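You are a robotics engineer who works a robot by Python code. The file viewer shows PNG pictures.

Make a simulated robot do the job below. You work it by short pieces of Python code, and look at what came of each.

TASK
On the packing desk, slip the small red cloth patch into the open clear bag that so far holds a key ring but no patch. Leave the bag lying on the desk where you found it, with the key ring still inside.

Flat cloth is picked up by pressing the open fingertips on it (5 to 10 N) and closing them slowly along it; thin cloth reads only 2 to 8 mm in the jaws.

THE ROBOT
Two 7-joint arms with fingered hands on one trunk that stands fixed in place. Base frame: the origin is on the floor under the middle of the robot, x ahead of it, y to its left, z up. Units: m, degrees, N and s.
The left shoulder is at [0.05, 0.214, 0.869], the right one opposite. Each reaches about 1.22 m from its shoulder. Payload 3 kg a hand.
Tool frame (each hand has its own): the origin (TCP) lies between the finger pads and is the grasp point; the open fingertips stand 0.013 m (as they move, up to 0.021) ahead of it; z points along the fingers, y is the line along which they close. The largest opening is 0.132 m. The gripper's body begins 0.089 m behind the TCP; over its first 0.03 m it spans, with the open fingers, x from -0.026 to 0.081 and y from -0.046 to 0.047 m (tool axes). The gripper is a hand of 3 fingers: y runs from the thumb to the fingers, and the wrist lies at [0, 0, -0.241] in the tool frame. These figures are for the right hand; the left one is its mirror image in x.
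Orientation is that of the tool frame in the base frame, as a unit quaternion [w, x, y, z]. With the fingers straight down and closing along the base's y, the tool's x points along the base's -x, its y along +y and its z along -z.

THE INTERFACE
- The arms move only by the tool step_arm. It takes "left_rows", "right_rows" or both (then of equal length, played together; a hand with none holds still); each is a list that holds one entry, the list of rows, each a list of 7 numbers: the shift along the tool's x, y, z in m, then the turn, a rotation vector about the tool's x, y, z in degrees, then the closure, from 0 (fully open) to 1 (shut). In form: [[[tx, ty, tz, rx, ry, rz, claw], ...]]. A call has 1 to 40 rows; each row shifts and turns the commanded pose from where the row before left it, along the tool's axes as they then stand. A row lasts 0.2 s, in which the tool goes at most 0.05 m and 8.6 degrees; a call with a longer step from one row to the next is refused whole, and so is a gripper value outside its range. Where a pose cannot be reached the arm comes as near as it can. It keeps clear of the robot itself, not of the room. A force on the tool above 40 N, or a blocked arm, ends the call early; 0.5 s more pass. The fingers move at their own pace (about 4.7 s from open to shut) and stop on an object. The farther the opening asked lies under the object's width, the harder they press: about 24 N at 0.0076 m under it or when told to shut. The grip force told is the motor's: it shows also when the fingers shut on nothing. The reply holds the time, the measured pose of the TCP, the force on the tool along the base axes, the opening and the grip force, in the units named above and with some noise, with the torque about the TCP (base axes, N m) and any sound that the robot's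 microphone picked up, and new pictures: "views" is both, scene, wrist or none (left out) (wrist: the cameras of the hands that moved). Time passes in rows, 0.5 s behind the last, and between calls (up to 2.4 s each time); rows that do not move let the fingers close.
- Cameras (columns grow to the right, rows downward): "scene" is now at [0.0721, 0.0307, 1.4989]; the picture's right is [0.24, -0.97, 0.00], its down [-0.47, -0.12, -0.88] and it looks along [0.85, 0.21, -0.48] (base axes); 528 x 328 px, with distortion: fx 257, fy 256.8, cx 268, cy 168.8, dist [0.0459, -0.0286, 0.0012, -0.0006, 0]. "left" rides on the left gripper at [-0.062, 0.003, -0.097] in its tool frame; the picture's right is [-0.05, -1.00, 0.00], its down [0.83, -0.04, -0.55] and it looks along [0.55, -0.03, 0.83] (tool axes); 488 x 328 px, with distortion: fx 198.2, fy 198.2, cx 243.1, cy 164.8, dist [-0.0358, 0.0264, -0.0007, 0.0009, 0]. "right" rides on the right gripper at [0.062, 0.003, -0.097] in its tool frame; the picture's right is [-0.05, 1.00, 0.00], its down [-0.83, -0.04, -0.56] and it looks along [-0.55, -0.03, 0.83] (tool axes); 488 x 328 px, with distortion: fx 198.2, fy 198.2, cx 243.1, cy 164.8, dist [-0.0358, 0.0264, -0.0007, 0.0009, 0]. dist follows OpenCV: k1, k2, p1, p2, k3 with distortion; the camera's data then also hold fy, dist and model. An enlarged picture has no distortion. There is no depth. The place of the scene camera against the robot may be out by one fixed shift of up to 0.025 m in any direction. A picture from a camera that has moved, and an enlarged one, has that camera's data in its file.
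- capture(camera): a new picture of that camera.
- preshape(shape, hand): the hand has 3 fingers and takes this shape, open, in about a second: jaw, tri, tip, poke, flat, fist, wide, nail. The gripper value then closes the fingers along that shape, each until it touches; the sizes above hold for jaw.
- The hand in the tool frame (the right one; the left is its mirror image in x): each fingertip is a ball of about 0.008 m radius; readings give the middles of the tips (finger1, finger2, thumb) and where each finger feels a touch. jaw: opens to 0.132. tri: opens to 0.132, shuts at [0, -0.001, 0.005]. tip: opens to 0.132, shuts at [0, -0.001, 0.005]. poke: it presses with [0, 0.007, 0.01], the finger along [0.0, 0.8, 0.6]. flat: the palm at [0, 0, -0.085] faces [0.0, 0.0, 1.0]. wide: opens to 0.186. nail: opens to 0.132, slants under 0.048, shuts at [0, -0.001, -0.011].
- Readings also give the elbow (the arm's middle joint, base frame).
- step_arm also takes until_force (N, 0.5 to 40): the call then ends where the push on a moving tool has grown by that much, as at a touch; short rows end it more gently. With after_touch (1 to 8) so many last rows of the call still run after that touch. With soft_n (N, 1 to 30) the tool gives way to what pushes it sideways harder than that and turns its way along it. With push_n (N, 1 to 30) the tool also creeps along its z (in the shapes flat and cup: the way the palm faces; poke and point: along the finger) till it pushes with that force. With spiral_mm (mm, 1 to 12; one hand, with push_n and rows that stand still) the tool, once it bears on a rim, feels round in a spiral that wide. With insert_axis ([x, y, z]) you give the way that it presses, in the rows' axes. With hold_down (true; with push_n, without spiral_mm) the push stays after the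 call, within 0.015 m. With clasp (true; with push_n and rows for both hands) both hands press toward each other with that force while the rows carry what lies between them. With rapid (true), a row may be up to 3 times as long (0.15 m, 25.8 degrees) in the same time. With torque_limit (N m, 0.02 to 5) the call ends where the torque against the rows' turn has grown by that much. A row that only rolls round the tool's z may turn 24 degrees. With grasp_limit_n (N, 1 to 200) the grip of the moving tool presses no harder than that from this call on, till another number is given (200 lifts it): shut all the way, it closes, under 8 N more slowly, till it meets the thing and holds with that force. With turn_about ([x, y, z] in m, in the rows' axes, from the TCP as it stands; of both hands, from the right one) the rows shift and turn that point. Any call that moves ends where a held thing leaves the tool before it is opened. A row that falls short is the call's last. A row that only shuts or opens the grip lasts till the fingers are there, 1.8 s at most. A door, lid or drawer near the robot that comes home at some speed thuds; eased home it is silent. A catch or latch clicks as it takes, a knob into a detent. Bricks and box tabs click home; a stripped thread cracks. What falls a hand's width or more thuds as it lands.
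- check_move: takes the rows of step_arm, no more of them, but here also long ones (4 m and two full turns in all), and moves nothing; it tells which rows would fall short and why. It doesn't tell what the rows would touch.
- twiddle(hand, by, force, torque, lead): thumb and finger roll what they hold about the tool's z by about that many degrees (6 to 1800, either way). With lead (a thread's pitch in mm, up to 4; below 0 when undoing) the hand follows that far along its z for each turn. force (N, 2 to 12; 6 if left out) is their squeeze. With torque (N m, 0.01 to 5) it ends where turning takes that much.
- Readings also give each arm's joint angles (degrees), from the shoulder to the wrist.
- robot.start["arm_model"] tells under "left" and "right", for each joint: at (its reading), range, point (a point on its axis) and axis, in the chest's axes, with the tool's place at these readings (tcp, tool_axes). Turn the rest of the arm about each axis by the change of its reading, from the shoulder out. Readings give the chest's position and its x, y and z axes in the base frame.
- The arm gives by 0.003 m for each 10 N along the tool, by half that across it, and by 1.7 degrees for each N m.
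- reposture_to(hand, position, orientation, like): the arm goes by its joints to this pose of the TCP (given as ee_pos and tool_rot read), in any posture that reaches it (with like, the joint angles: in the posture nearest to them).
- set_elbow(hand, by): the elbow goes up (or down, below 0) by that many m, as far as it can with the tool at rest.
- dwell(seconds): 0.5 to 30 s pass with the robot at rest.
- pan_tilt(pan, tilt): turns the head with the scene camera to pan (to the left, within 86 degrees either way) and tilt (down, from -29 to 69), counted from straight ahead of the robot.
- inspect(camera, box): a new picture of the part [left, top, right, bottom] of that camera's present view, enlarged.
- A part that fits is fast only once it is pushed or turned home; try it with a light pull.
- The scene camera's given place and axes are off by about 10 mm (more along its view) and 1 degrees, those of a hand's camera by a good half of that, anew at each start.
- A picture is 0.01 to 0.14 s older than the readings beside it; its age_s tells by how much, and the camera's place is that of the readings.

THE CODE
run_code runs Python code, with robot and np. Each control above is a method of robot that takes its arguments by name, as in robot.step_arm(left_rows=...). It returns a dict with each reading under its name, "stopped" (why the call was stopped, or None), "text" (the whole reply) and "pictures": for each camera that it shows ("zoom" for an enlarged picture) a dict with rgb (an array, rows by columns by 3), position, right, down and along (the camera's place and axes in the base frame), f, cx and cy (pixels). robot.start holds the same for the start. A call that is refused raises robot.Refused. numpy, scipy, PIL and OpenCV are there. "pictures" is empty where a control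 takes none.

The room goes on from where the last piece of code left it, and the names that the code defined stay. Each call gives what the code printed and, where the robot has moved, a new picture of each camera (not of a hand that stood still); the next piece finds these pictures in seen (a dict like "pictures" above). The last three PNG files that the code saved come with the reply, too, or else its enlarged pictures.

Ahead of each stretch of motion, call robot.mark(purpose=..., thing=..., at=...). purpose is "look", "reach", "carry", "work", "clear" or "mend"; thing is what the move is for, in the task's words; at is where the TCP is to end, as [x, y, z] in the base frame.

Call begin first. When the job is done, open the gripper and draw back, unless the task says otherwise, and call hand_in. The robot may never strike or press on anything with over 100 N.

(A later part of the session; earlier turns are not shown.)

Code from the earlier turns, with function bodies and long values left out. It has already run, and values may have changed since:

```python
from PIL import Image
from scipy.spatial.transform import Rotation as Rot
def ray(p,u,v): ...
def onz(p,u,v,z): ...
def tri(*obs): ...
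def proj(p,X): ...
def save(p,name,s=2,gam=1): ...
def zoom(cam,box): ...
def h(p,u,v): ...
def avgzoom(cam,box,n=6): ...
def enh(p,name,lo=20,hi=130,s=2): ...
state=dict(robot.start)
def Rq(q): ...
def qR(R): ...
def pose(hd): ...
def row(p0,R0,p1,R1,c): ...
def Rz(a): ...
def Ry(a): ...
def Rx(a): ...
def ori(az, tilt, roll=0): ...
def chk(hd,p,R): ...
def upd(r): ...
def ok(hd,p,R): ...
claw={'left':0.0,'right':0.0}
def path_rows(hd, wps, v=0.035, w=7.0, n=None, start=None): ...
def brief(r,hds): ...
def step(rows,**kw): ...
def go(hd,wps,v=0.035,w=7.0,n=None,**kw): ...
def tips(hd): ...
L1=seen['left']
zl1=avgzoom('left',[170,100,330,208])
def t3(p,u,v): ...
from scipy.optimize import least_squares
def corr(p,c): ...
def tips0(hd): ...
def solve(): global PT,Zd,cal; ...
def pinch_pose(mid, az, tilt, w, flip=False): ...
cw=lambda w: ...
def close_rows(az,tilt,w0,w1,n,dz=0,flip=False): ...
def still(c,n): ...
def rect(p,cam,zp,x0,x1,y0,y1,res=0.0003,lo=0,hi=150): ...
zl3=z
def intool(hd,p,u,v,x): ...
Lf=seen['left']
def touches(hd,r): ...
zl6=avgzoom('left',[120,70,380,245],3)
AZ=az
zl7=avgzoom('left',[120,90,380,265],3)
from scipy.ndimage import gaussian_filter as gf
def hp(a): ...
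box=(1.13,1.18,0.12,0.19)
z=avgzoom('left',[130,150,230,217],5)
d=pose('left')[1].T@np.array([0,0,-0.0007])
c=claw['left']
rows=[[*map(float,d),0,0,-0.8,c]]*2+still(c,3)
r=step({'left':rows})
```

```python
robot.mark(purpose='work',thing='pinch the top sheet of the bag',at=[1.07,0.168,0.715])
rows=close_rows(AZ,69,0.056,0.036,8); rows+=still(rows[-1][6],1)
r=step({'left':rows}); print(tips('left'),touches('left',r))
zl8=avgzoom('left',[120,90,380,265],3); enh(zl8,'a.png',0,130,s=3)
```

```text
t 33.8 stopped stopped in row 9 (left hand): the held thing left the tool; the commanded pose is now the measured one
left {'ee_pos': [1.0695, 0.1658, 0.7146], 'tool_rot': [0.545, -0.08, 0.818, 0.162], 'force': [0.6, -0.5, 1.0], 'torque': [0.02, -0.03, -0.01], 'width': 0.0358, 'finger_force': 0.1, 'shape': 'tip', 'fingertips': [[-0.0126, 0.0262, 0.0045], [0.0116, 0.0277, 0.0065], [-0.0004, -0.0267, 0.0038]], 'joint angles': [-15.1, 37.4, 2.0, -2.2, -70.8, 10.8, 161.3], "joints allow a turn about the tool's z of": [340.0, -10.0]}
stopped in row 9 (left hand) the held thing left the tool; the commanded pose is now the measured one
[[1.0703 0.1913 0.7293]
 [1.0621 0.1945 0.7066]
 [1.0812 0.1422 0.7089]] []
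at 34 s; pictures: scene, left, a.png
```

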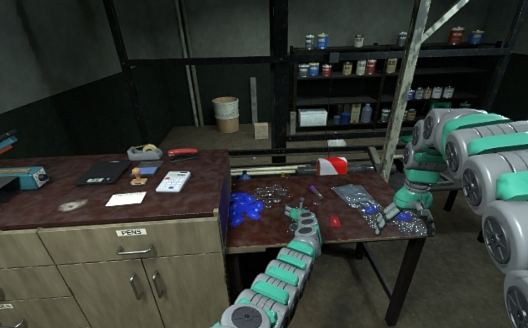

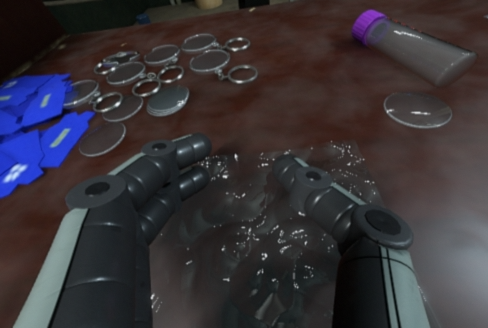

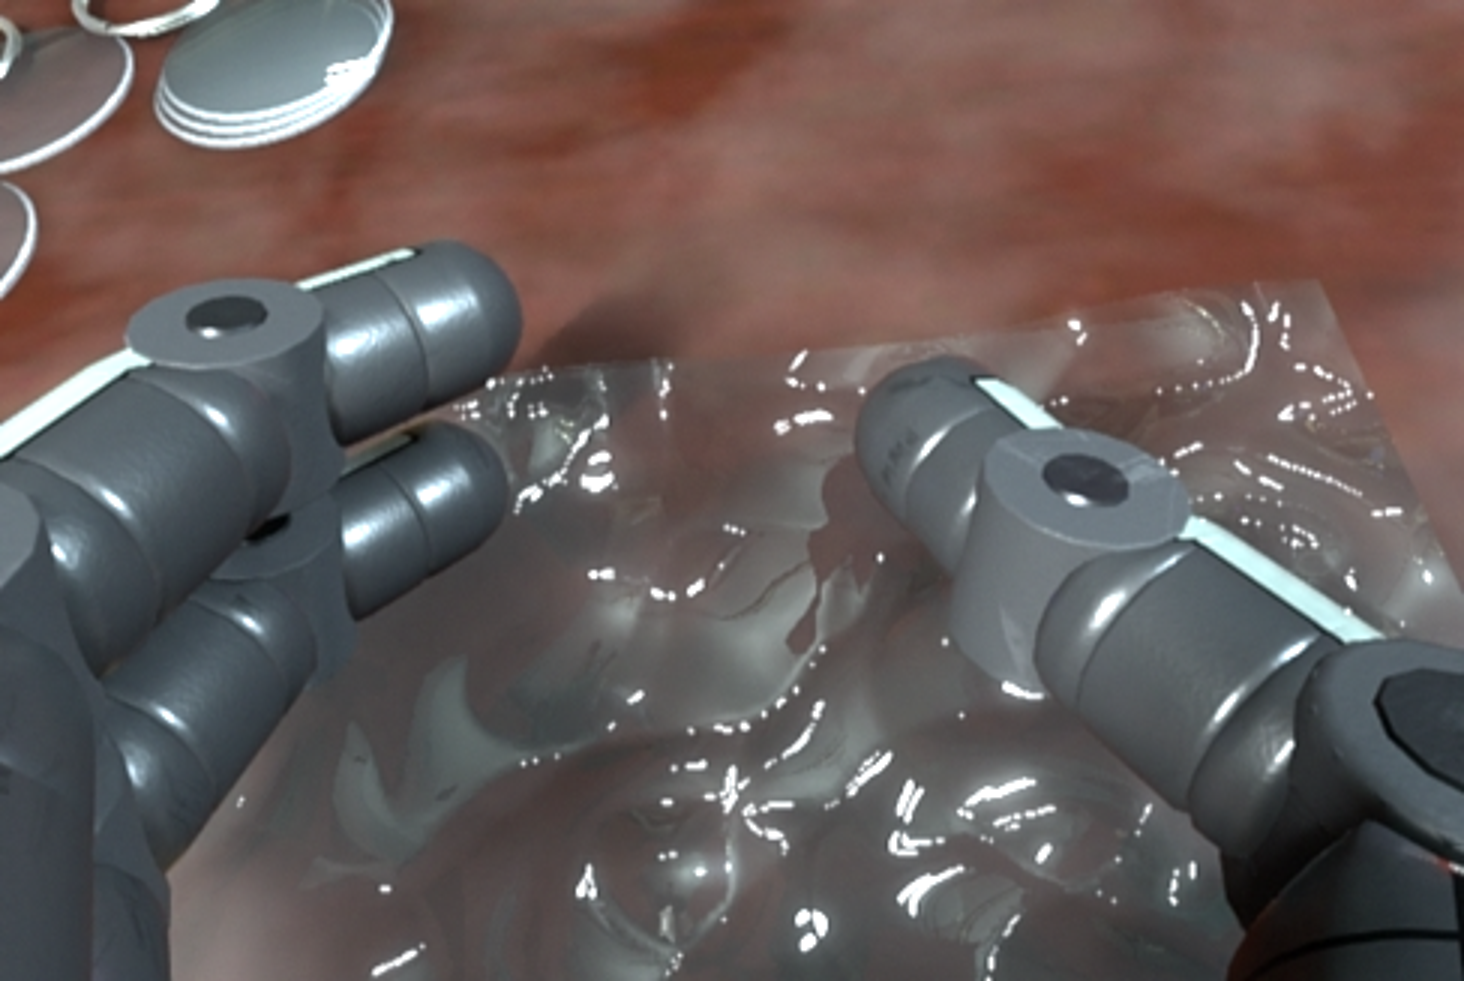

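```python
ims=[rect(q,'left',0.701,1.01,1.15,0.08,0.25,0.00022,20,120) for q in (zl7,zl8)]
Image.fromarray(np.hstack(ims)).save('a.png')
z=avgzoom('right',[320,185,400,265],4); enh(z,'b.png',0,110,s=2)
z=avgzoom('left',[270,125,390,205],5); enh(z,'c.png',10,110,s=3)
```

```text
at 34 s; pictures: a.png, b.png, c.png
```

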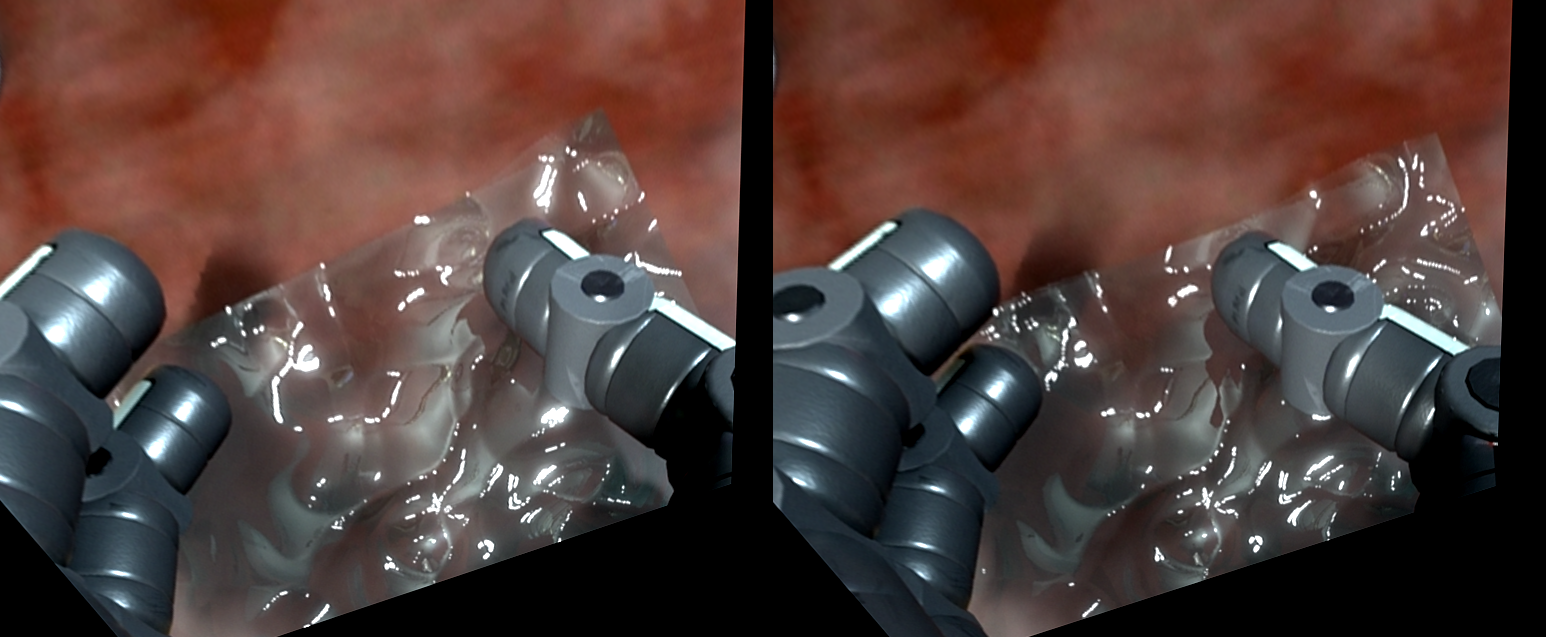

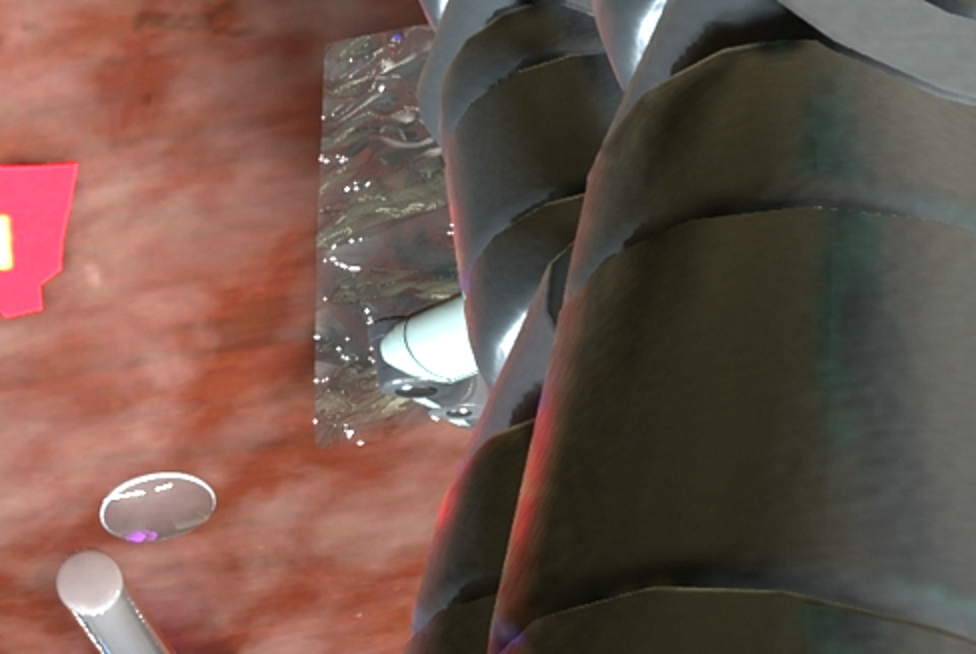

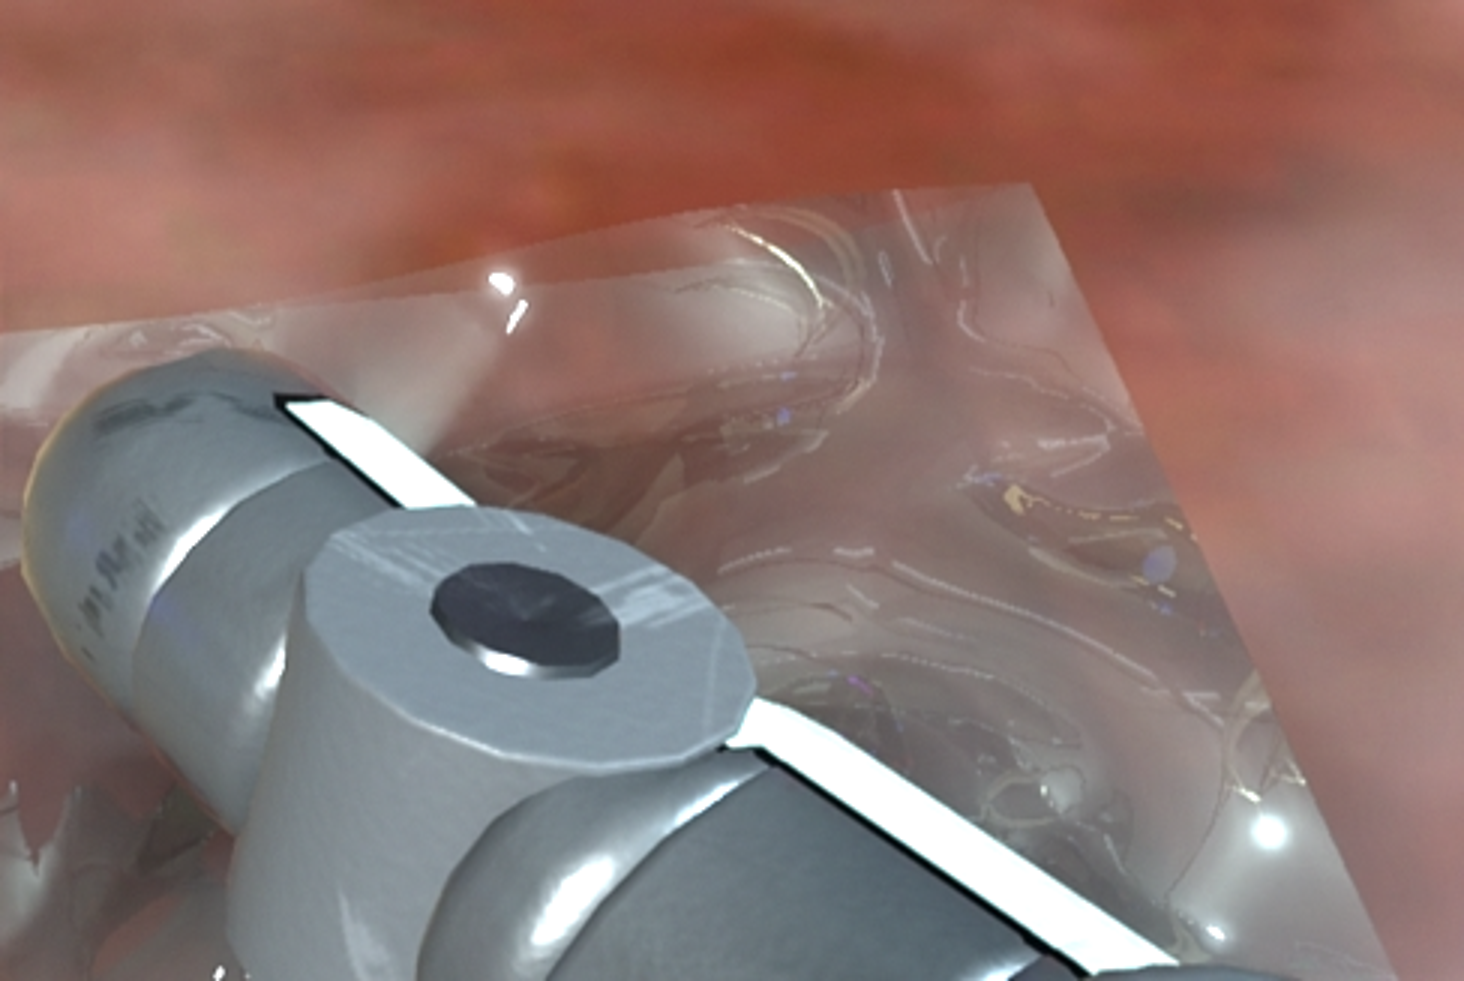

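```python
zl9=z
FR=onz(*t3(c(zl8),1318,280),0.703) if callable(c) else onz(*t3(corr(zl8,cal['left']),1318,280),0.703)
cl=lambda p:corr(p,cal['left']); cr=lambda p:corr(p,cal['right']); cs=lambda p:corr(p,cal['scene'])
E1=onz(*t3(cl(zl8),560,365),0.701); E2=onz(*t3(cl(zl8),850,347),0.701); S1=onz(*t3(cl(zl8),1455,570),0.703)
print(FR,E1,E2,S1)
a=np.degrees(np.arctan2(*(FR-S1)[1::-1])); print(a, np.degrees(np.arctan2(*(E1-FR)[1::-1]))-90)
ub=np.array([np.cos(np.radians(17)),np.sin(np.radians(17)),0]); vb=np.array([-ub[1],ub[0],0])
G=FR+vb*0.067-ub*0.022; G[2]=0.70; print(G)
rf,rt=0.0065,0.0087
for az in (17,12,7):
    print(az,[ok('left',*pinch_pose(G-[0,0,0.003],az,76,w)) for w in (0.066,0.03,0.01)])
print(state['left_elbow'])
```

```text
[1.11863729 0.10449148 0.703     ] [1.08625001 0.19297533 0.701     ] [1.09756258 0.15710209 0.701     ] [1.08161043 0.09103733 0.703     ]
19.969212348658665 20.103873686134932
[1.07800968 0.16213172 0.7       ]
17 [False, False, True]
12 [False, False, False]
7 [False, False, False]
[0.5849, 0.0929, 0.8803]
at 34 s; pictures: scene
```

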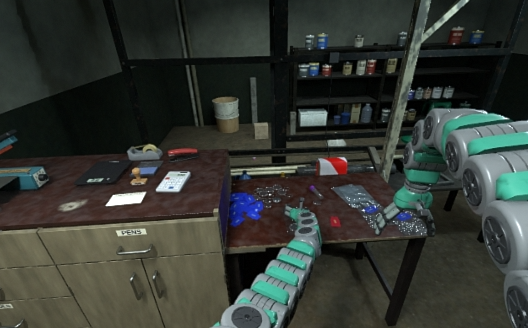

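```python
ub=np.array([np.cos(np.radians(20)),np.sin(np.radians(20)),0]); vb=np.array([-ub[1],ub[0],0])
G=FR+vb*0.067-ub*0.024; G[2]=0.70; print(G)
for az in (30,25,20,12):
    for t in (73,76):
        print(az,t,chk('left',*pinch_pose(G-[0,0,0.003],az,t,0.066))['text'].split('\n')[0])
```

```text
[1.07316932 0.1592424  0.7       ]
30 73 left hand would fall short: row 1 (row 1: joint 2 at its end (1 is at the shoulder); short by 0.009 m and 11.0 degrees; no clear posture reaches the last pose from here; it does with the tool turned by [-5.0, -1.0, -14.0] degrees about the base axes)
30 76 left hand would fall short: row 1 (row 1: joint 2 at its end (1 is at the shoulder); short by 0.009 m and 11.0 degrees; no clear posture reaches the last pose from here; it does with the tool turned by [-4.0, 0.0, -14.0] degrees about the base axes)
25 73 left hand would fall short: row 1 (row 1: joint 2 at its end (1 is at the shoulder); short by 0.008 m and 7.0 degrees; no clear posture reaches the last pose from here; it does with the tool turned by [-5.0, 0.0, -14.0] degrees about the base axes)
25 76 left hand would fall short: row 1 (row 1: joint 2 at its end (1 is at the shoulder); short by 0.008 m and 8.0 degrees; no clear posture reaches the last pose from here; it does with the tool turned by [-4.0, 0.0, -14.0] degrees about the base axes)
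20 73 every row is in reach
20 76 left hand would fall short: row 1 (row 1: joint 2, 7 at its end (1 is at the shoulder); short by 0.005 m and 5.0 degrees; another posture of the arm reaches the last pose)
12 73 every row is in reach
12 76 left hand would fall short: row 1 (row 1: joint 2, 7 at its end (1 is at the shoulder); short by 0.005 m and 6.0 degrees; another posture of the arm reaches the last pose)
at 34 s; pictures: scene
```

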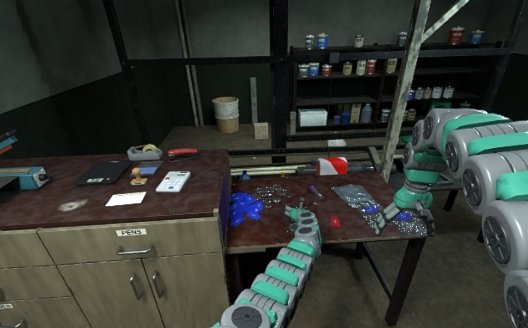

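```python
LIM=np.array(robot.start['arm_model']['left']['range'])
def _r(ax,a):
    a=np.radians(a);c_,s_=np.cos(a),np.sin(a)
    return np.array([[1,0,0],[0,c_,-s_],[0,s_,c_]]) if ax==0 else np.array([[c_,0,s_],[0,1,0],[-s_,0,c_]]) if ax==1 else np.array([[c_,-s_,0],[s_,c_,0],[0,0,1]])
T7={'left':np.eye(3),'right':np.eye(3)}
def fk(hd,q,pts_=False):
    s=0.0758; m=1 if hd=='left' else -1
    p=np.array([0.05,0.2137*m,0.9531-0.085+0.0846]); R=_r(2,m*q[0]); P=[p]
    for ax,a,n in ((1,q[1],3),(0,-m*q[2],2),(1,q[3],4)):
        r_=_r(ax,a)
        for i in range(n): R=R@r_; p=p+R[:,2]*s; P.append(p)
    R=R@_r(2,-m*q[4]); p=p+R[:,2]*0.0656; P.append(p)
    r_=_r(1,q[5])
    for L in (s,s,0.2414): R=R@r_; p=p+R[:,2]*L; P.append(p)
    R=R@_r(2,-m*q[6])@T7[hd]
    return (p,R,np.array(P)) if pts_ else (p,R)
for hd in T7:
    am=robot.start['arm_model'][hd]; p,R=fk(hd,am['at']); T7[hd]=(R.T@np.array(am['tool_axes']).T).round(); 
    print(hd,p,robot.start[hd+'_ee_pos'],(R.T@np.array(am['tool_axes']).T).round(3))
p,R=fk('left',state['left_joint angles']); print(p,pose('left')[0],np.degrees(Rot.from_matrix(R.T@pose('left')[1]).magnitude()))
def ik(hd,p,R,q0,reg=1e-3):
    mid=LIM.mean(1); rng=(LIM[:,1]-LIM[:,0])/2
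    def f(q):
        a,B=fk(hd,q); return np.r_[(a-p),0.3*Rot.from_matrix(B.T@R).as_rotvec(),reg*((q-mid)/rng)**3]
    s=least_squares(f,np.clip(q0,LIM[:,0]+.1,LIM[:,1]-.1),bounds=(LIM[:,0],LIM[:,1]),x_scale=rng)
    return s.x.round(1),round(float(np.linalg.norm(s.fun[:6])),4)
for az in (20,12,4,-4):
    for t in (73,76):
        P_=pinch_pose(G-[0,0,0.003],az,t,0.066)
        print(az,t,ik('left',*P_,state['left_joint angles']),ik('left',*P_,[0,30,0,8,30,-10,60]))
```

```text
left [0.59857632 0.31324347 0.99806046] [0.5985, 0.313, 0.9991] [[-0. -1.  0.]
 [ 1. -0.  0.]
 [-0.  0.  1.]]
right [ 0.71888785 -0.2062116   0.95504011] [0.7173, -0.2063, 0.9571] [[ 0. -1.  0.]
 [ 1.  0. -0.]
 [ 0.  0.  1.]]
[1.07036494 0.16589606 0.71396234] [1.0695 0.1658 0.7146] 0.11841890835083431
20 73 (array([-20.8,  37. ,   5.9,  -1.1, -75.3,   9.1, 172. ]), 0.0122) (array([-10.7,  36.4,  -1.1,   0.5,  87.7, -10.5,   6.6]), 0.0)
20 76 (array([-21.9,  37. ,   6.6,  -1.1, -75.7,   9. , 172. ]), 0.026) (array([-10.9,  36.9,  -1.1,   0.3,  80.7, -10.9,  13.1]), 0.0)
12 73 (array([-29.3,  37. ,  13.5,  -0.2, -74.2,   4.1, 172. ]), 0.0104) (array([-8.3, 33.6, -0.7,  5.2, 58.1, -8.2, 34.9]), 0.0)
12 76 (array([-29.2,  37. ,  13.4,  -0.3, -74.6,   4.2, 172. ]), 0.0247) (array([-8.4, 34. , -0.7,  5.3, 51. , -9.3, 41.8]), 0.0)
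4 73 (array([-5.3, 32.6, -0.5,  7.1, 28.4, -7.1, 60.3]), 0.0) (array([-5.3, 32.6, -0.5,  7.1, 28.4, -7.1, 60.3]), 0.0)
4 76 (array([-5.4, 33. , -0.6,  7.2, 24.2, -8.5, 64.4]), 0.0) (array([-5.4, 33. , -0.5,  7.2, 24.2, -8.5, 64.4]), 0.0)
-4 73 (array([-1.1, 32.3, -1.1,  7.6, -1.7, -6.8, 85.2]), 0.0) (array([-1. , 32.3, -1.1,  7.6, -1.7, -6.8, 85.2]), 0.0)
-4 76 (array([-1.4, 32.7, -0.9,  7.7, -1.9, -8.3, 85.3]), 0.0) (array([-1.4, 32.7, -0.9,  7.7, -1.9, -8.3, 85.3]), 0.0)
at 34 s; pictures: none, as the robot has not moved
```

```python
p0,R0=pose('left')
qa,e=ik('left',p0+[-0.01,0,0.07],R0,state['left_joint angles'],1e-5); print(qa,e)
AZ=15; TH=76
pg,Rg=pinch_pose(G,AZ,TH,0.066)
qg,e=ik('left',pg,Rg,[0,30,0,8,30,-10,60]); print(qg,e); print(fk('left',qg,True)[2].round(3))
qb,e=ik('left',pg+[0,0,0.06],Rg,qg); print(qb,e)
for t in np.linspace(0,1,9):
    p,R,P=fk('left',qa+(qb-qa)*t,True); print(p.round(3),P[-2].round(3))
```

```text
[-33.3  33.7  14.3   1.4 -68.1   8.4 160.7] 0.0
[-9.4 34.5 -0.9  4.3 60.9 -9.8 33. ] 0.0
[[0.05  0.214 0.953]
 [0.092 0.207 1.015]
 [0.162 0.195 1.042]
 [0.235 0.183 1.025]
 [0.307 0.17  1.007]
 [0.38  0.155 0.989]
 [0.45  0.141 0.966]
 [0.519 0.128 0.938]
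 [0.586 0.114 0.904]
 [0.65  0.101 0.865]
 [0.705 0.09  0.832]
 [0.773 0.088 0.799]
 [0.844 0.096 0.773]
 [1.07  0.157 0.714]]
[ -9.6  31.1  -0.8   7.3  58.3 -10.1  36.3] 0.0
[1.059 0.166 0.783] [0.85  0.08  0.869]
[1.06  0.117 0.744] [0.85  0.07  0.854]
[1.062 0.072 0.73 ] [0.85  0.061 0.845]
[1.067 0.039 0.735] [0.851 0.055 0.842]
[1.074 0.024 0.752] [0.851 0.054 0.841]
[1.081 0.031 0.771] [0.852 0.058 0.842]
[1.086 0.059 0.786] [0.852 0.067 0.842]
[1.084 0.103 0.788] [0.85 0.08 0.84]
[1.07  0.157 0.775] [0.844 0.097 0.834]
at 34 s; pictures: none, as the robot has not moved
```

```python
robot.mark(purpose='mend',thing='pinch the top sheet of the bag with both pads',at=[float(x) for x in pg])
p0,R0=pose('left'); c0=claw['left']
r=go('left',[(p0+[0,0,0.015],R0,c0),(p0+[-0.01,0,0.10],R0,cw(0.066))],v=0.025)
qb,e=ik('left',pg+[0,0,0.07],Rg,qg)
r=upd(robot.reposture_to(hand='left',position=[float(x) for x in pg+[0,0,0.07]],orientation=[float(x) for x in qR(Rg)],like=[float(x) for x in qb])); brief(r,['left'])
zl10=avgzoom('left',[100,120,400,322],3); enh(zl10,'a.png',0,130,s=3)
```

```text
t 35.5 stopped None
left {'ee_pos': [1.0622, 0.167, 0.8168], 'tool_rot': [0.545, -0.079, 0.819, 0.161], 'force': [-0.6, -0.6, -0.3], 'torque': [0.01, -0.01, 0.04], 'width': 0.0646, 'finger_force': 0.1, 'shape': 'tip', 'fingertips': [[-0.0119, 0.0417, 0.0048], [0.0118, 0.0407, 0.0052], [0.0002, -0.0408, 0.0037]], 'joint angles': [-33.5, 32.4, 14.7, 2.0, -67.7, 8.4, 158.3], "joints allow a turn about the tool's z of": [350.0, -40.0]}
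t 39.4 stopped None
left {'ee_pos': [1.0719, 0.1585, 0.7844], 'tool_rot': [0.606, -0.061, 0.785, 0.112], 'force': [-0.2, 0.3, 0.2], 'torque': [-0.03, 0.0, 0.0], 'width': 0.0652, 'finger_force': 0.1, 'shape': 'tip', 'fingertips': [[-0.0119, 0.0417, 0.0048], [0.0118, 0.0407, 0.0052], [-0.0005, -0.0418, 0.0039]], 'joint angles': [-12.2, 30.8, 1.2, 7.4, 57.1, -9.6, 36.9]}
at 39 s; pictures: scene, left, a.png
```

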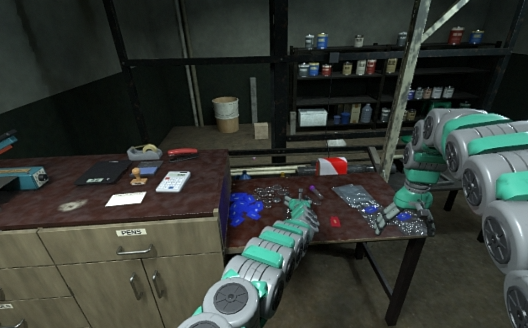

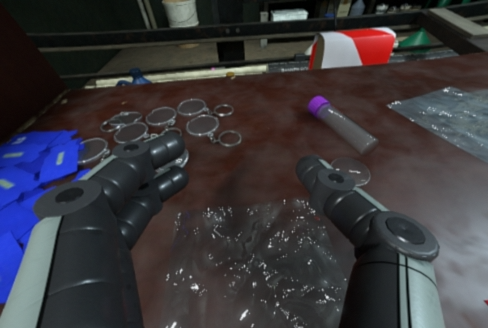

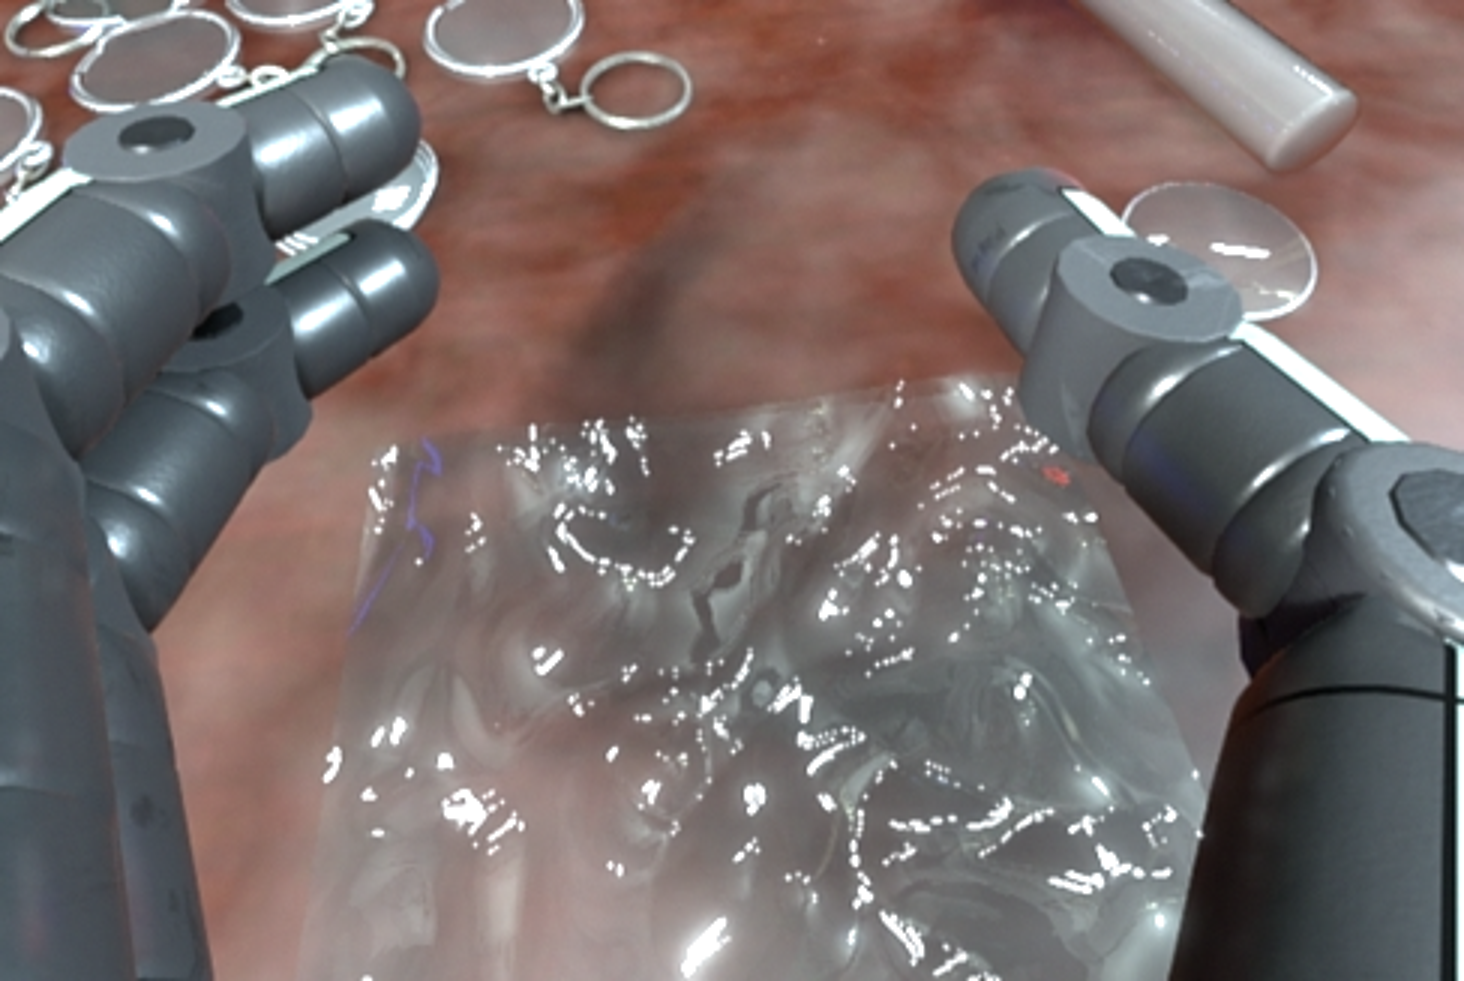

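```python
FL=onz(*t3(cl(zl10),372,442),0.703); print(FL,np.linalg.norm(FL-FR))
G=(FL+FR)/2-ub*0.024; G[2]=0.70; print(G)
rf,rt=0.0062,0.0082
p,R=pinch_pose(G+[0,0,0.008],AZ,TH,0.065); c0=claw['left']
r=go('left',[(p,R,c0)],v=0.015)
if r:
    r=go('left',[(p-[0,0,0.014],R,c0)],n=17,until_force=5)
    print(tips('left'),touches('left',r))
```

```text
[1.07154782 0.23026738 0.703     ] 0.13430188449497704
[1.07253993 0.15917095 0.7       ]
t 41.1 stopped None
left {'ee_pos': [1.0685, 0.1563, 0.7224], 'tool_rot': [0.605, -0.062, 0.786, 0.113], 'force': [0.0, 0.3, 0.5], 'torque': [0.0, 0.03, -0.02], 'width': 0.0652, 'finger_force': 0.2, 'shape': 'tip', 'fingertips': [[-0.0119, 0.0417, 0.0048], [0.0118, 0.0407, 0.0052], [-0.0005, -0.0418, 0.0039]], 'joint angles': [-12.5, 34.0, 1.2, 4.9, 58.4, -9.5, 36.0], "joints allow a turn about the tool's z of": [200.0, -160.0]}
t 43.9 stopped stopped in row 12 (left hand): the force on the tool changed by as much as was asked; the commanded pose now lies on the row's line, as far along as the tool got
left {'ee_pos': [1.0688, 0.157, 0.7157], 'tool_rot': [0.605, -0.061, 0.785, 0.113], 'force': [0.2, -0.1, 2.2], 'torque': [0.07, 0.0, 0.01], 'width': 0.0653, 'finger_force': 0.1, 'shape': 'tip', 'fingertips': [[-0.0119, 0.0417, 0.0048], [0.0118, 0.0407, 0.0052], [-0.0005, -0.0418, 0.0039]], 'joint angles': [-12.6, 34.4, 1.3, 4.5, 59.0, -9.5, 35.3], "joints allow a turn about the tool's z of": [200.0, -160.0]}
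stopped in row 12 (left hand) the force on the tool changed by as much as was asked; the commanded pose now lies on the row's line, as far along as the tool got
[[1.0667 0.198  0.7303]
 [1.0611 0.1981 0.7073]
 [1.0823 0.1175 0.7109]] []
at 44 s; pictures: scene, left
```

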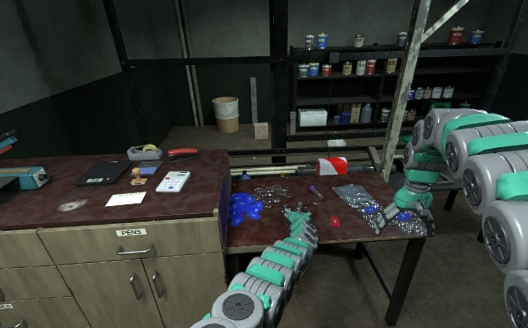

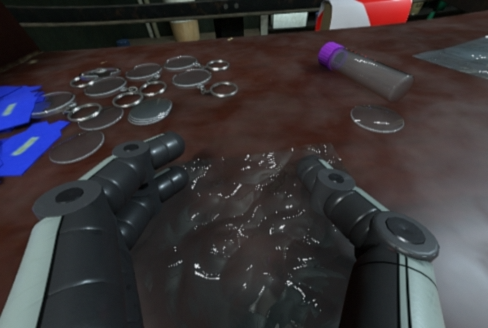

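```python
def nudge(hd,dp,roll=0,n=2,hold=3,**kw):
    d=pose(hd)[1].T@np.array(dp)/n; c_=claw[hd]
    r=step({hd:[[*map(float,d),0,0,roll/n,c_]]*n+still(c_,hold)},**kw); print(tips(hd),touches(hd,r)); return r
r=nudge('left',[0,0,-0.0024],1.2)
```

```text
t 45.2 stopped None
left {'ee_pos': [1.0683, 0.1581, 0.7164], 'tool_rot': [0.605, -0.055, 0.785, 0.12], 'force': [-0.7, 0.0, 3.6], 'mean force': [-0.35, 0.13, 2.88], 'torque': [0.16, 0.05, 0.01], 'width': 0.0655, 'finger_force': 0.0, 'shape': 'tip', 'fingertips': [[-0.0119, 0.0417, 0.0048], [0.0117, 0.0407, 0.0063], [-0.0005, -0.0418, 0.0039]], 'joint angles': [-13.1, 34.6, 1.5, 4.2, 60.4, -9.5, 32.9], "joints allow a turn about the tool's z of": [200.0, -160.0]}
[[1.0663 0.1989 0.7318]
 [1.0617 0.1997 0.7086]
 [1.0818 0.1187 0.7109]] []
at 45 s; pictures: scene, left
```

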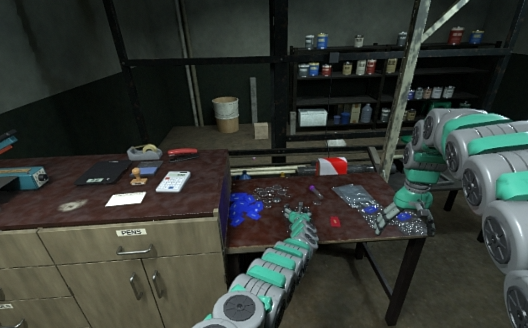

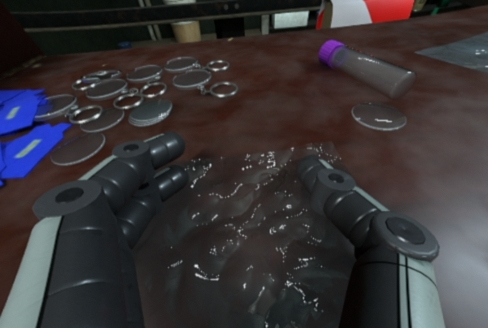

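```python
r=nudge('left',[0,0,-0.002],1.0)
```

```text
t 46.3 stopped None
left {'ee_pos': [1.0702, 0.1581, 0.7163], 'tool_rot': [0.604, -0.05, 0.786, 0.123], 'force': [-1.5, -0.1, 7.1], 'mean force': [-0.95, -0.05, 6.8], 'torque': [-0.28, -0.08, -0.06], 'width': 0.0655, 'finger_force': 0.1, 'shape': 'tip', 'fingertips': [[-0.0119, 0.0417, 0.0048], [0.0127, 0.0414, 0.0048], [-0.0005, -0.0418, 0.0039]], 'touch': [None, None, [0.0076, -0.0433, 0.0063]], 'joint angles': [-13.1, 34.8, 1.6, 3.9, 61.0, -9.3, 31.5], "joints allow a turn about the tool's z of": [200.0, -160.0]}
[[1.0684 0.1987 0.7321]
 [1.0619 0.2001 0.7084]
 [1.0835 0.1187 0.7103]] [None, None, array([1.0839, 0.1185, 0.7017])]
at 46 s; pictures: scene
```

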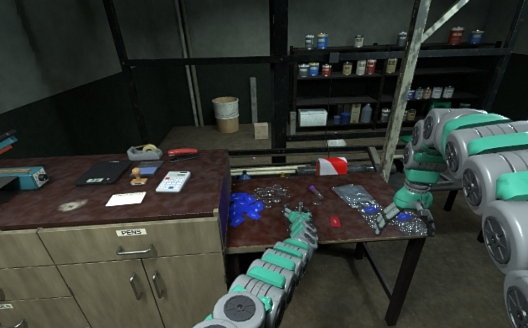

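```python
r=nudge('left',[0,0,-0.0003],-0.55,n=1,hold=2)
dn=pose('left')[1].T@np.array([0,0,-1.]); print(dn)
F=np.array([0.0113,0.0655/2+0.0087,0.0047]); T=np.array([0.0005,-(0.0655/2+0.0085),0.0042])
print('rt-rf',dn@(F-T))
```

```text
t 47.7 stopped None
left {'ee_pos': [1.0702, 0.1586, 0.7163], 'tool_rot': [0.607, -0.051, 0.784, 0.12], 'force': [-0.2, -0.4, 6.0], 'mean force': [-0.37, 0.43, 6.51], 'torque': [-0.14, -0.07, -0.05], 'width': 0.0663, 'finger_force': 0.0, 'shape': 'tip', 'fingertips': [[-0.0119, 0.0417, 0.0048], [0.0127, 0.0414, 0.0048], [-0.0005, -0.0418, 0.0039]], 'joint angles': [-13.1, 34.8, 1.6, 3.9, 60.2, -9.3, 32.6], "joints allow a turn about the tool's z of": [200.0, -160.0]}
[[1.0684 0.1993 0.7319]
 [1.0621 0.2006 0.7082]
 [1.0834 0.1192 0.7106]] []
[ 0.96391383 -0.12623262  0.23438316]
rt-rf 8.802326953342796e-05
at 48 s; pictures: scene
```

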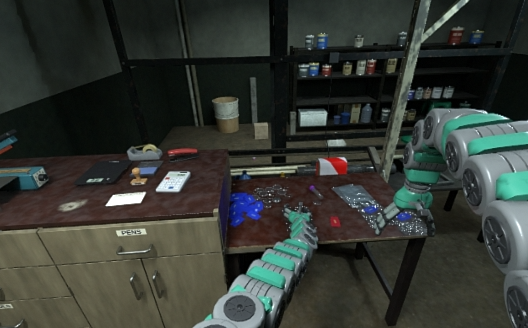

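```python
robot.mark(purpose='work',thing='pinch the top sheet of the bag',at=[1.07,0.158,0.716])
rf,rt=0.008,0.0086; c0=claw['left']
rows=[[0,0,0,0,0,-0.4,c0]]+close_rows(AZ,TH,0.066,0.041,8); rows+=still(rows[-1][6],1)
r=step({'left':rows}); print(tips('left'),touches('left',r))
zl11=avgzoom('left',[110,90,390,278],3); enh(zl11,'a.png',0,130,s=3)
z=avgzoom('right',[320,185,400,265],4); enh(z,'b.png',0,110,s=2)
```

```text
t 50.4 stopped None
left {'ee_pos': [1.0698, 0.1574, 0.7146], 'tool_rot': [0.602, -0.029, 0.786, 0.138], 'force': [-1.7, 1.2, 8.0], 'torque': [0.23, 0.06, -0.01], 'width': 0.0304, 'finger_force': 0.0, 'shape': 'tip', 'fingertips': [[-0.0122, 0.0196, 0.0042], [0.0123, 0.0245, 0.004], [0.0007, -0.0199, 0.0027]], 'joint angles': [-13.4, 34.7, 1.8, 4.1, 59.9, -9.3, 29.7], "joints allow a turn about the tool's z of": [200.0, -160.0]}
[[1.0729 0.1758 0.7288]
 [1.065  0.1834 0.7064]
 [1.0764 0.1391 0.7097]] []
at 52 s; pictures: scene, left, a.png, b.png
```

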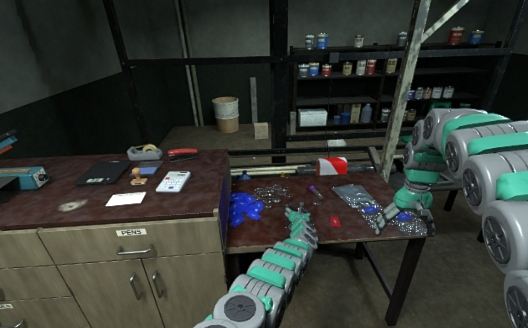

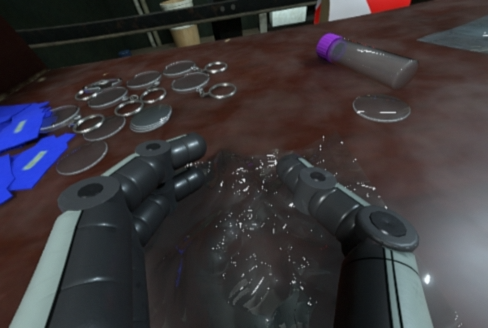

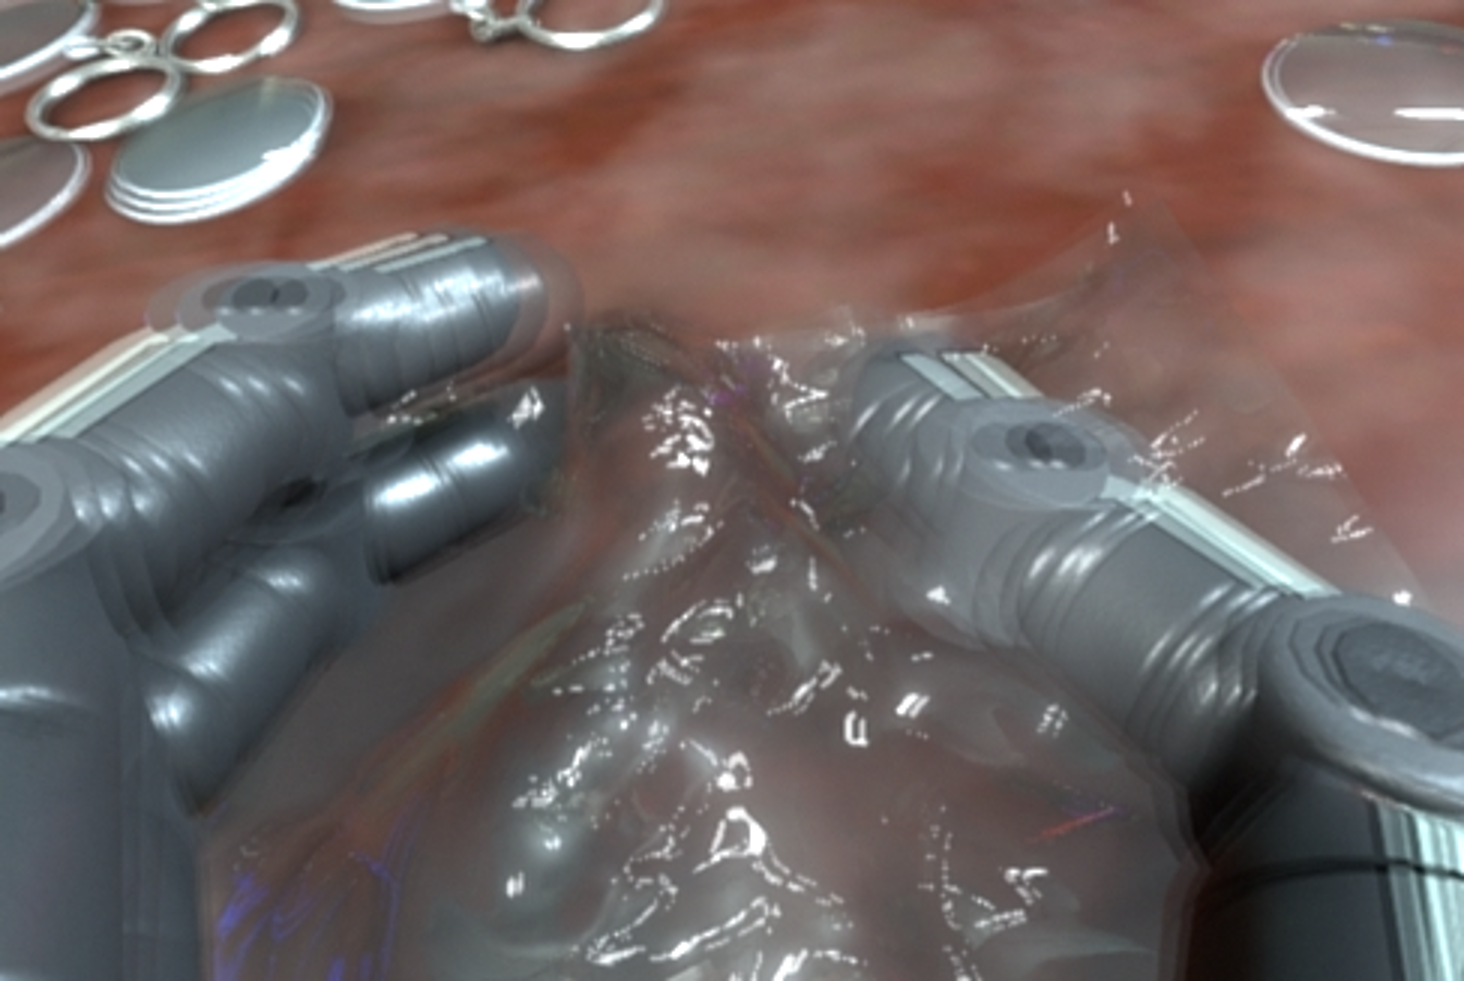

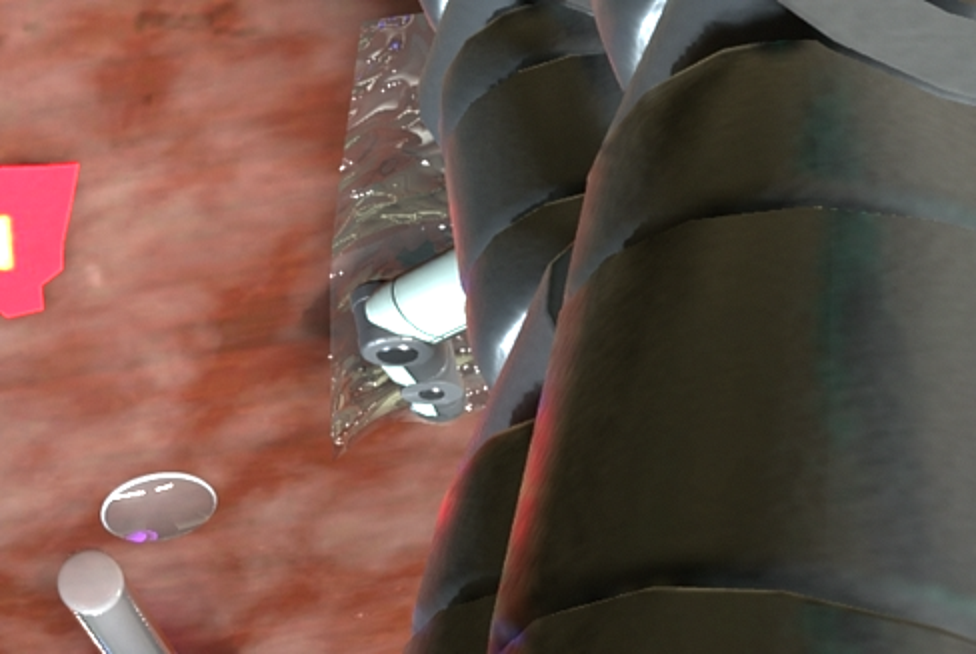

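```python
zl11=avgzoom('left',[150,115,350,249],3); enh(zl11,'a.png',10,120,s=3)
z=avgzoom('left',[185,130,295,204],4); enh(z,'b.png',10,110,s=3)
r=robot.capture(camera='left'); print(r['text'])
```

```text
taken
at 52 s; pictures: a.png, b.png
```

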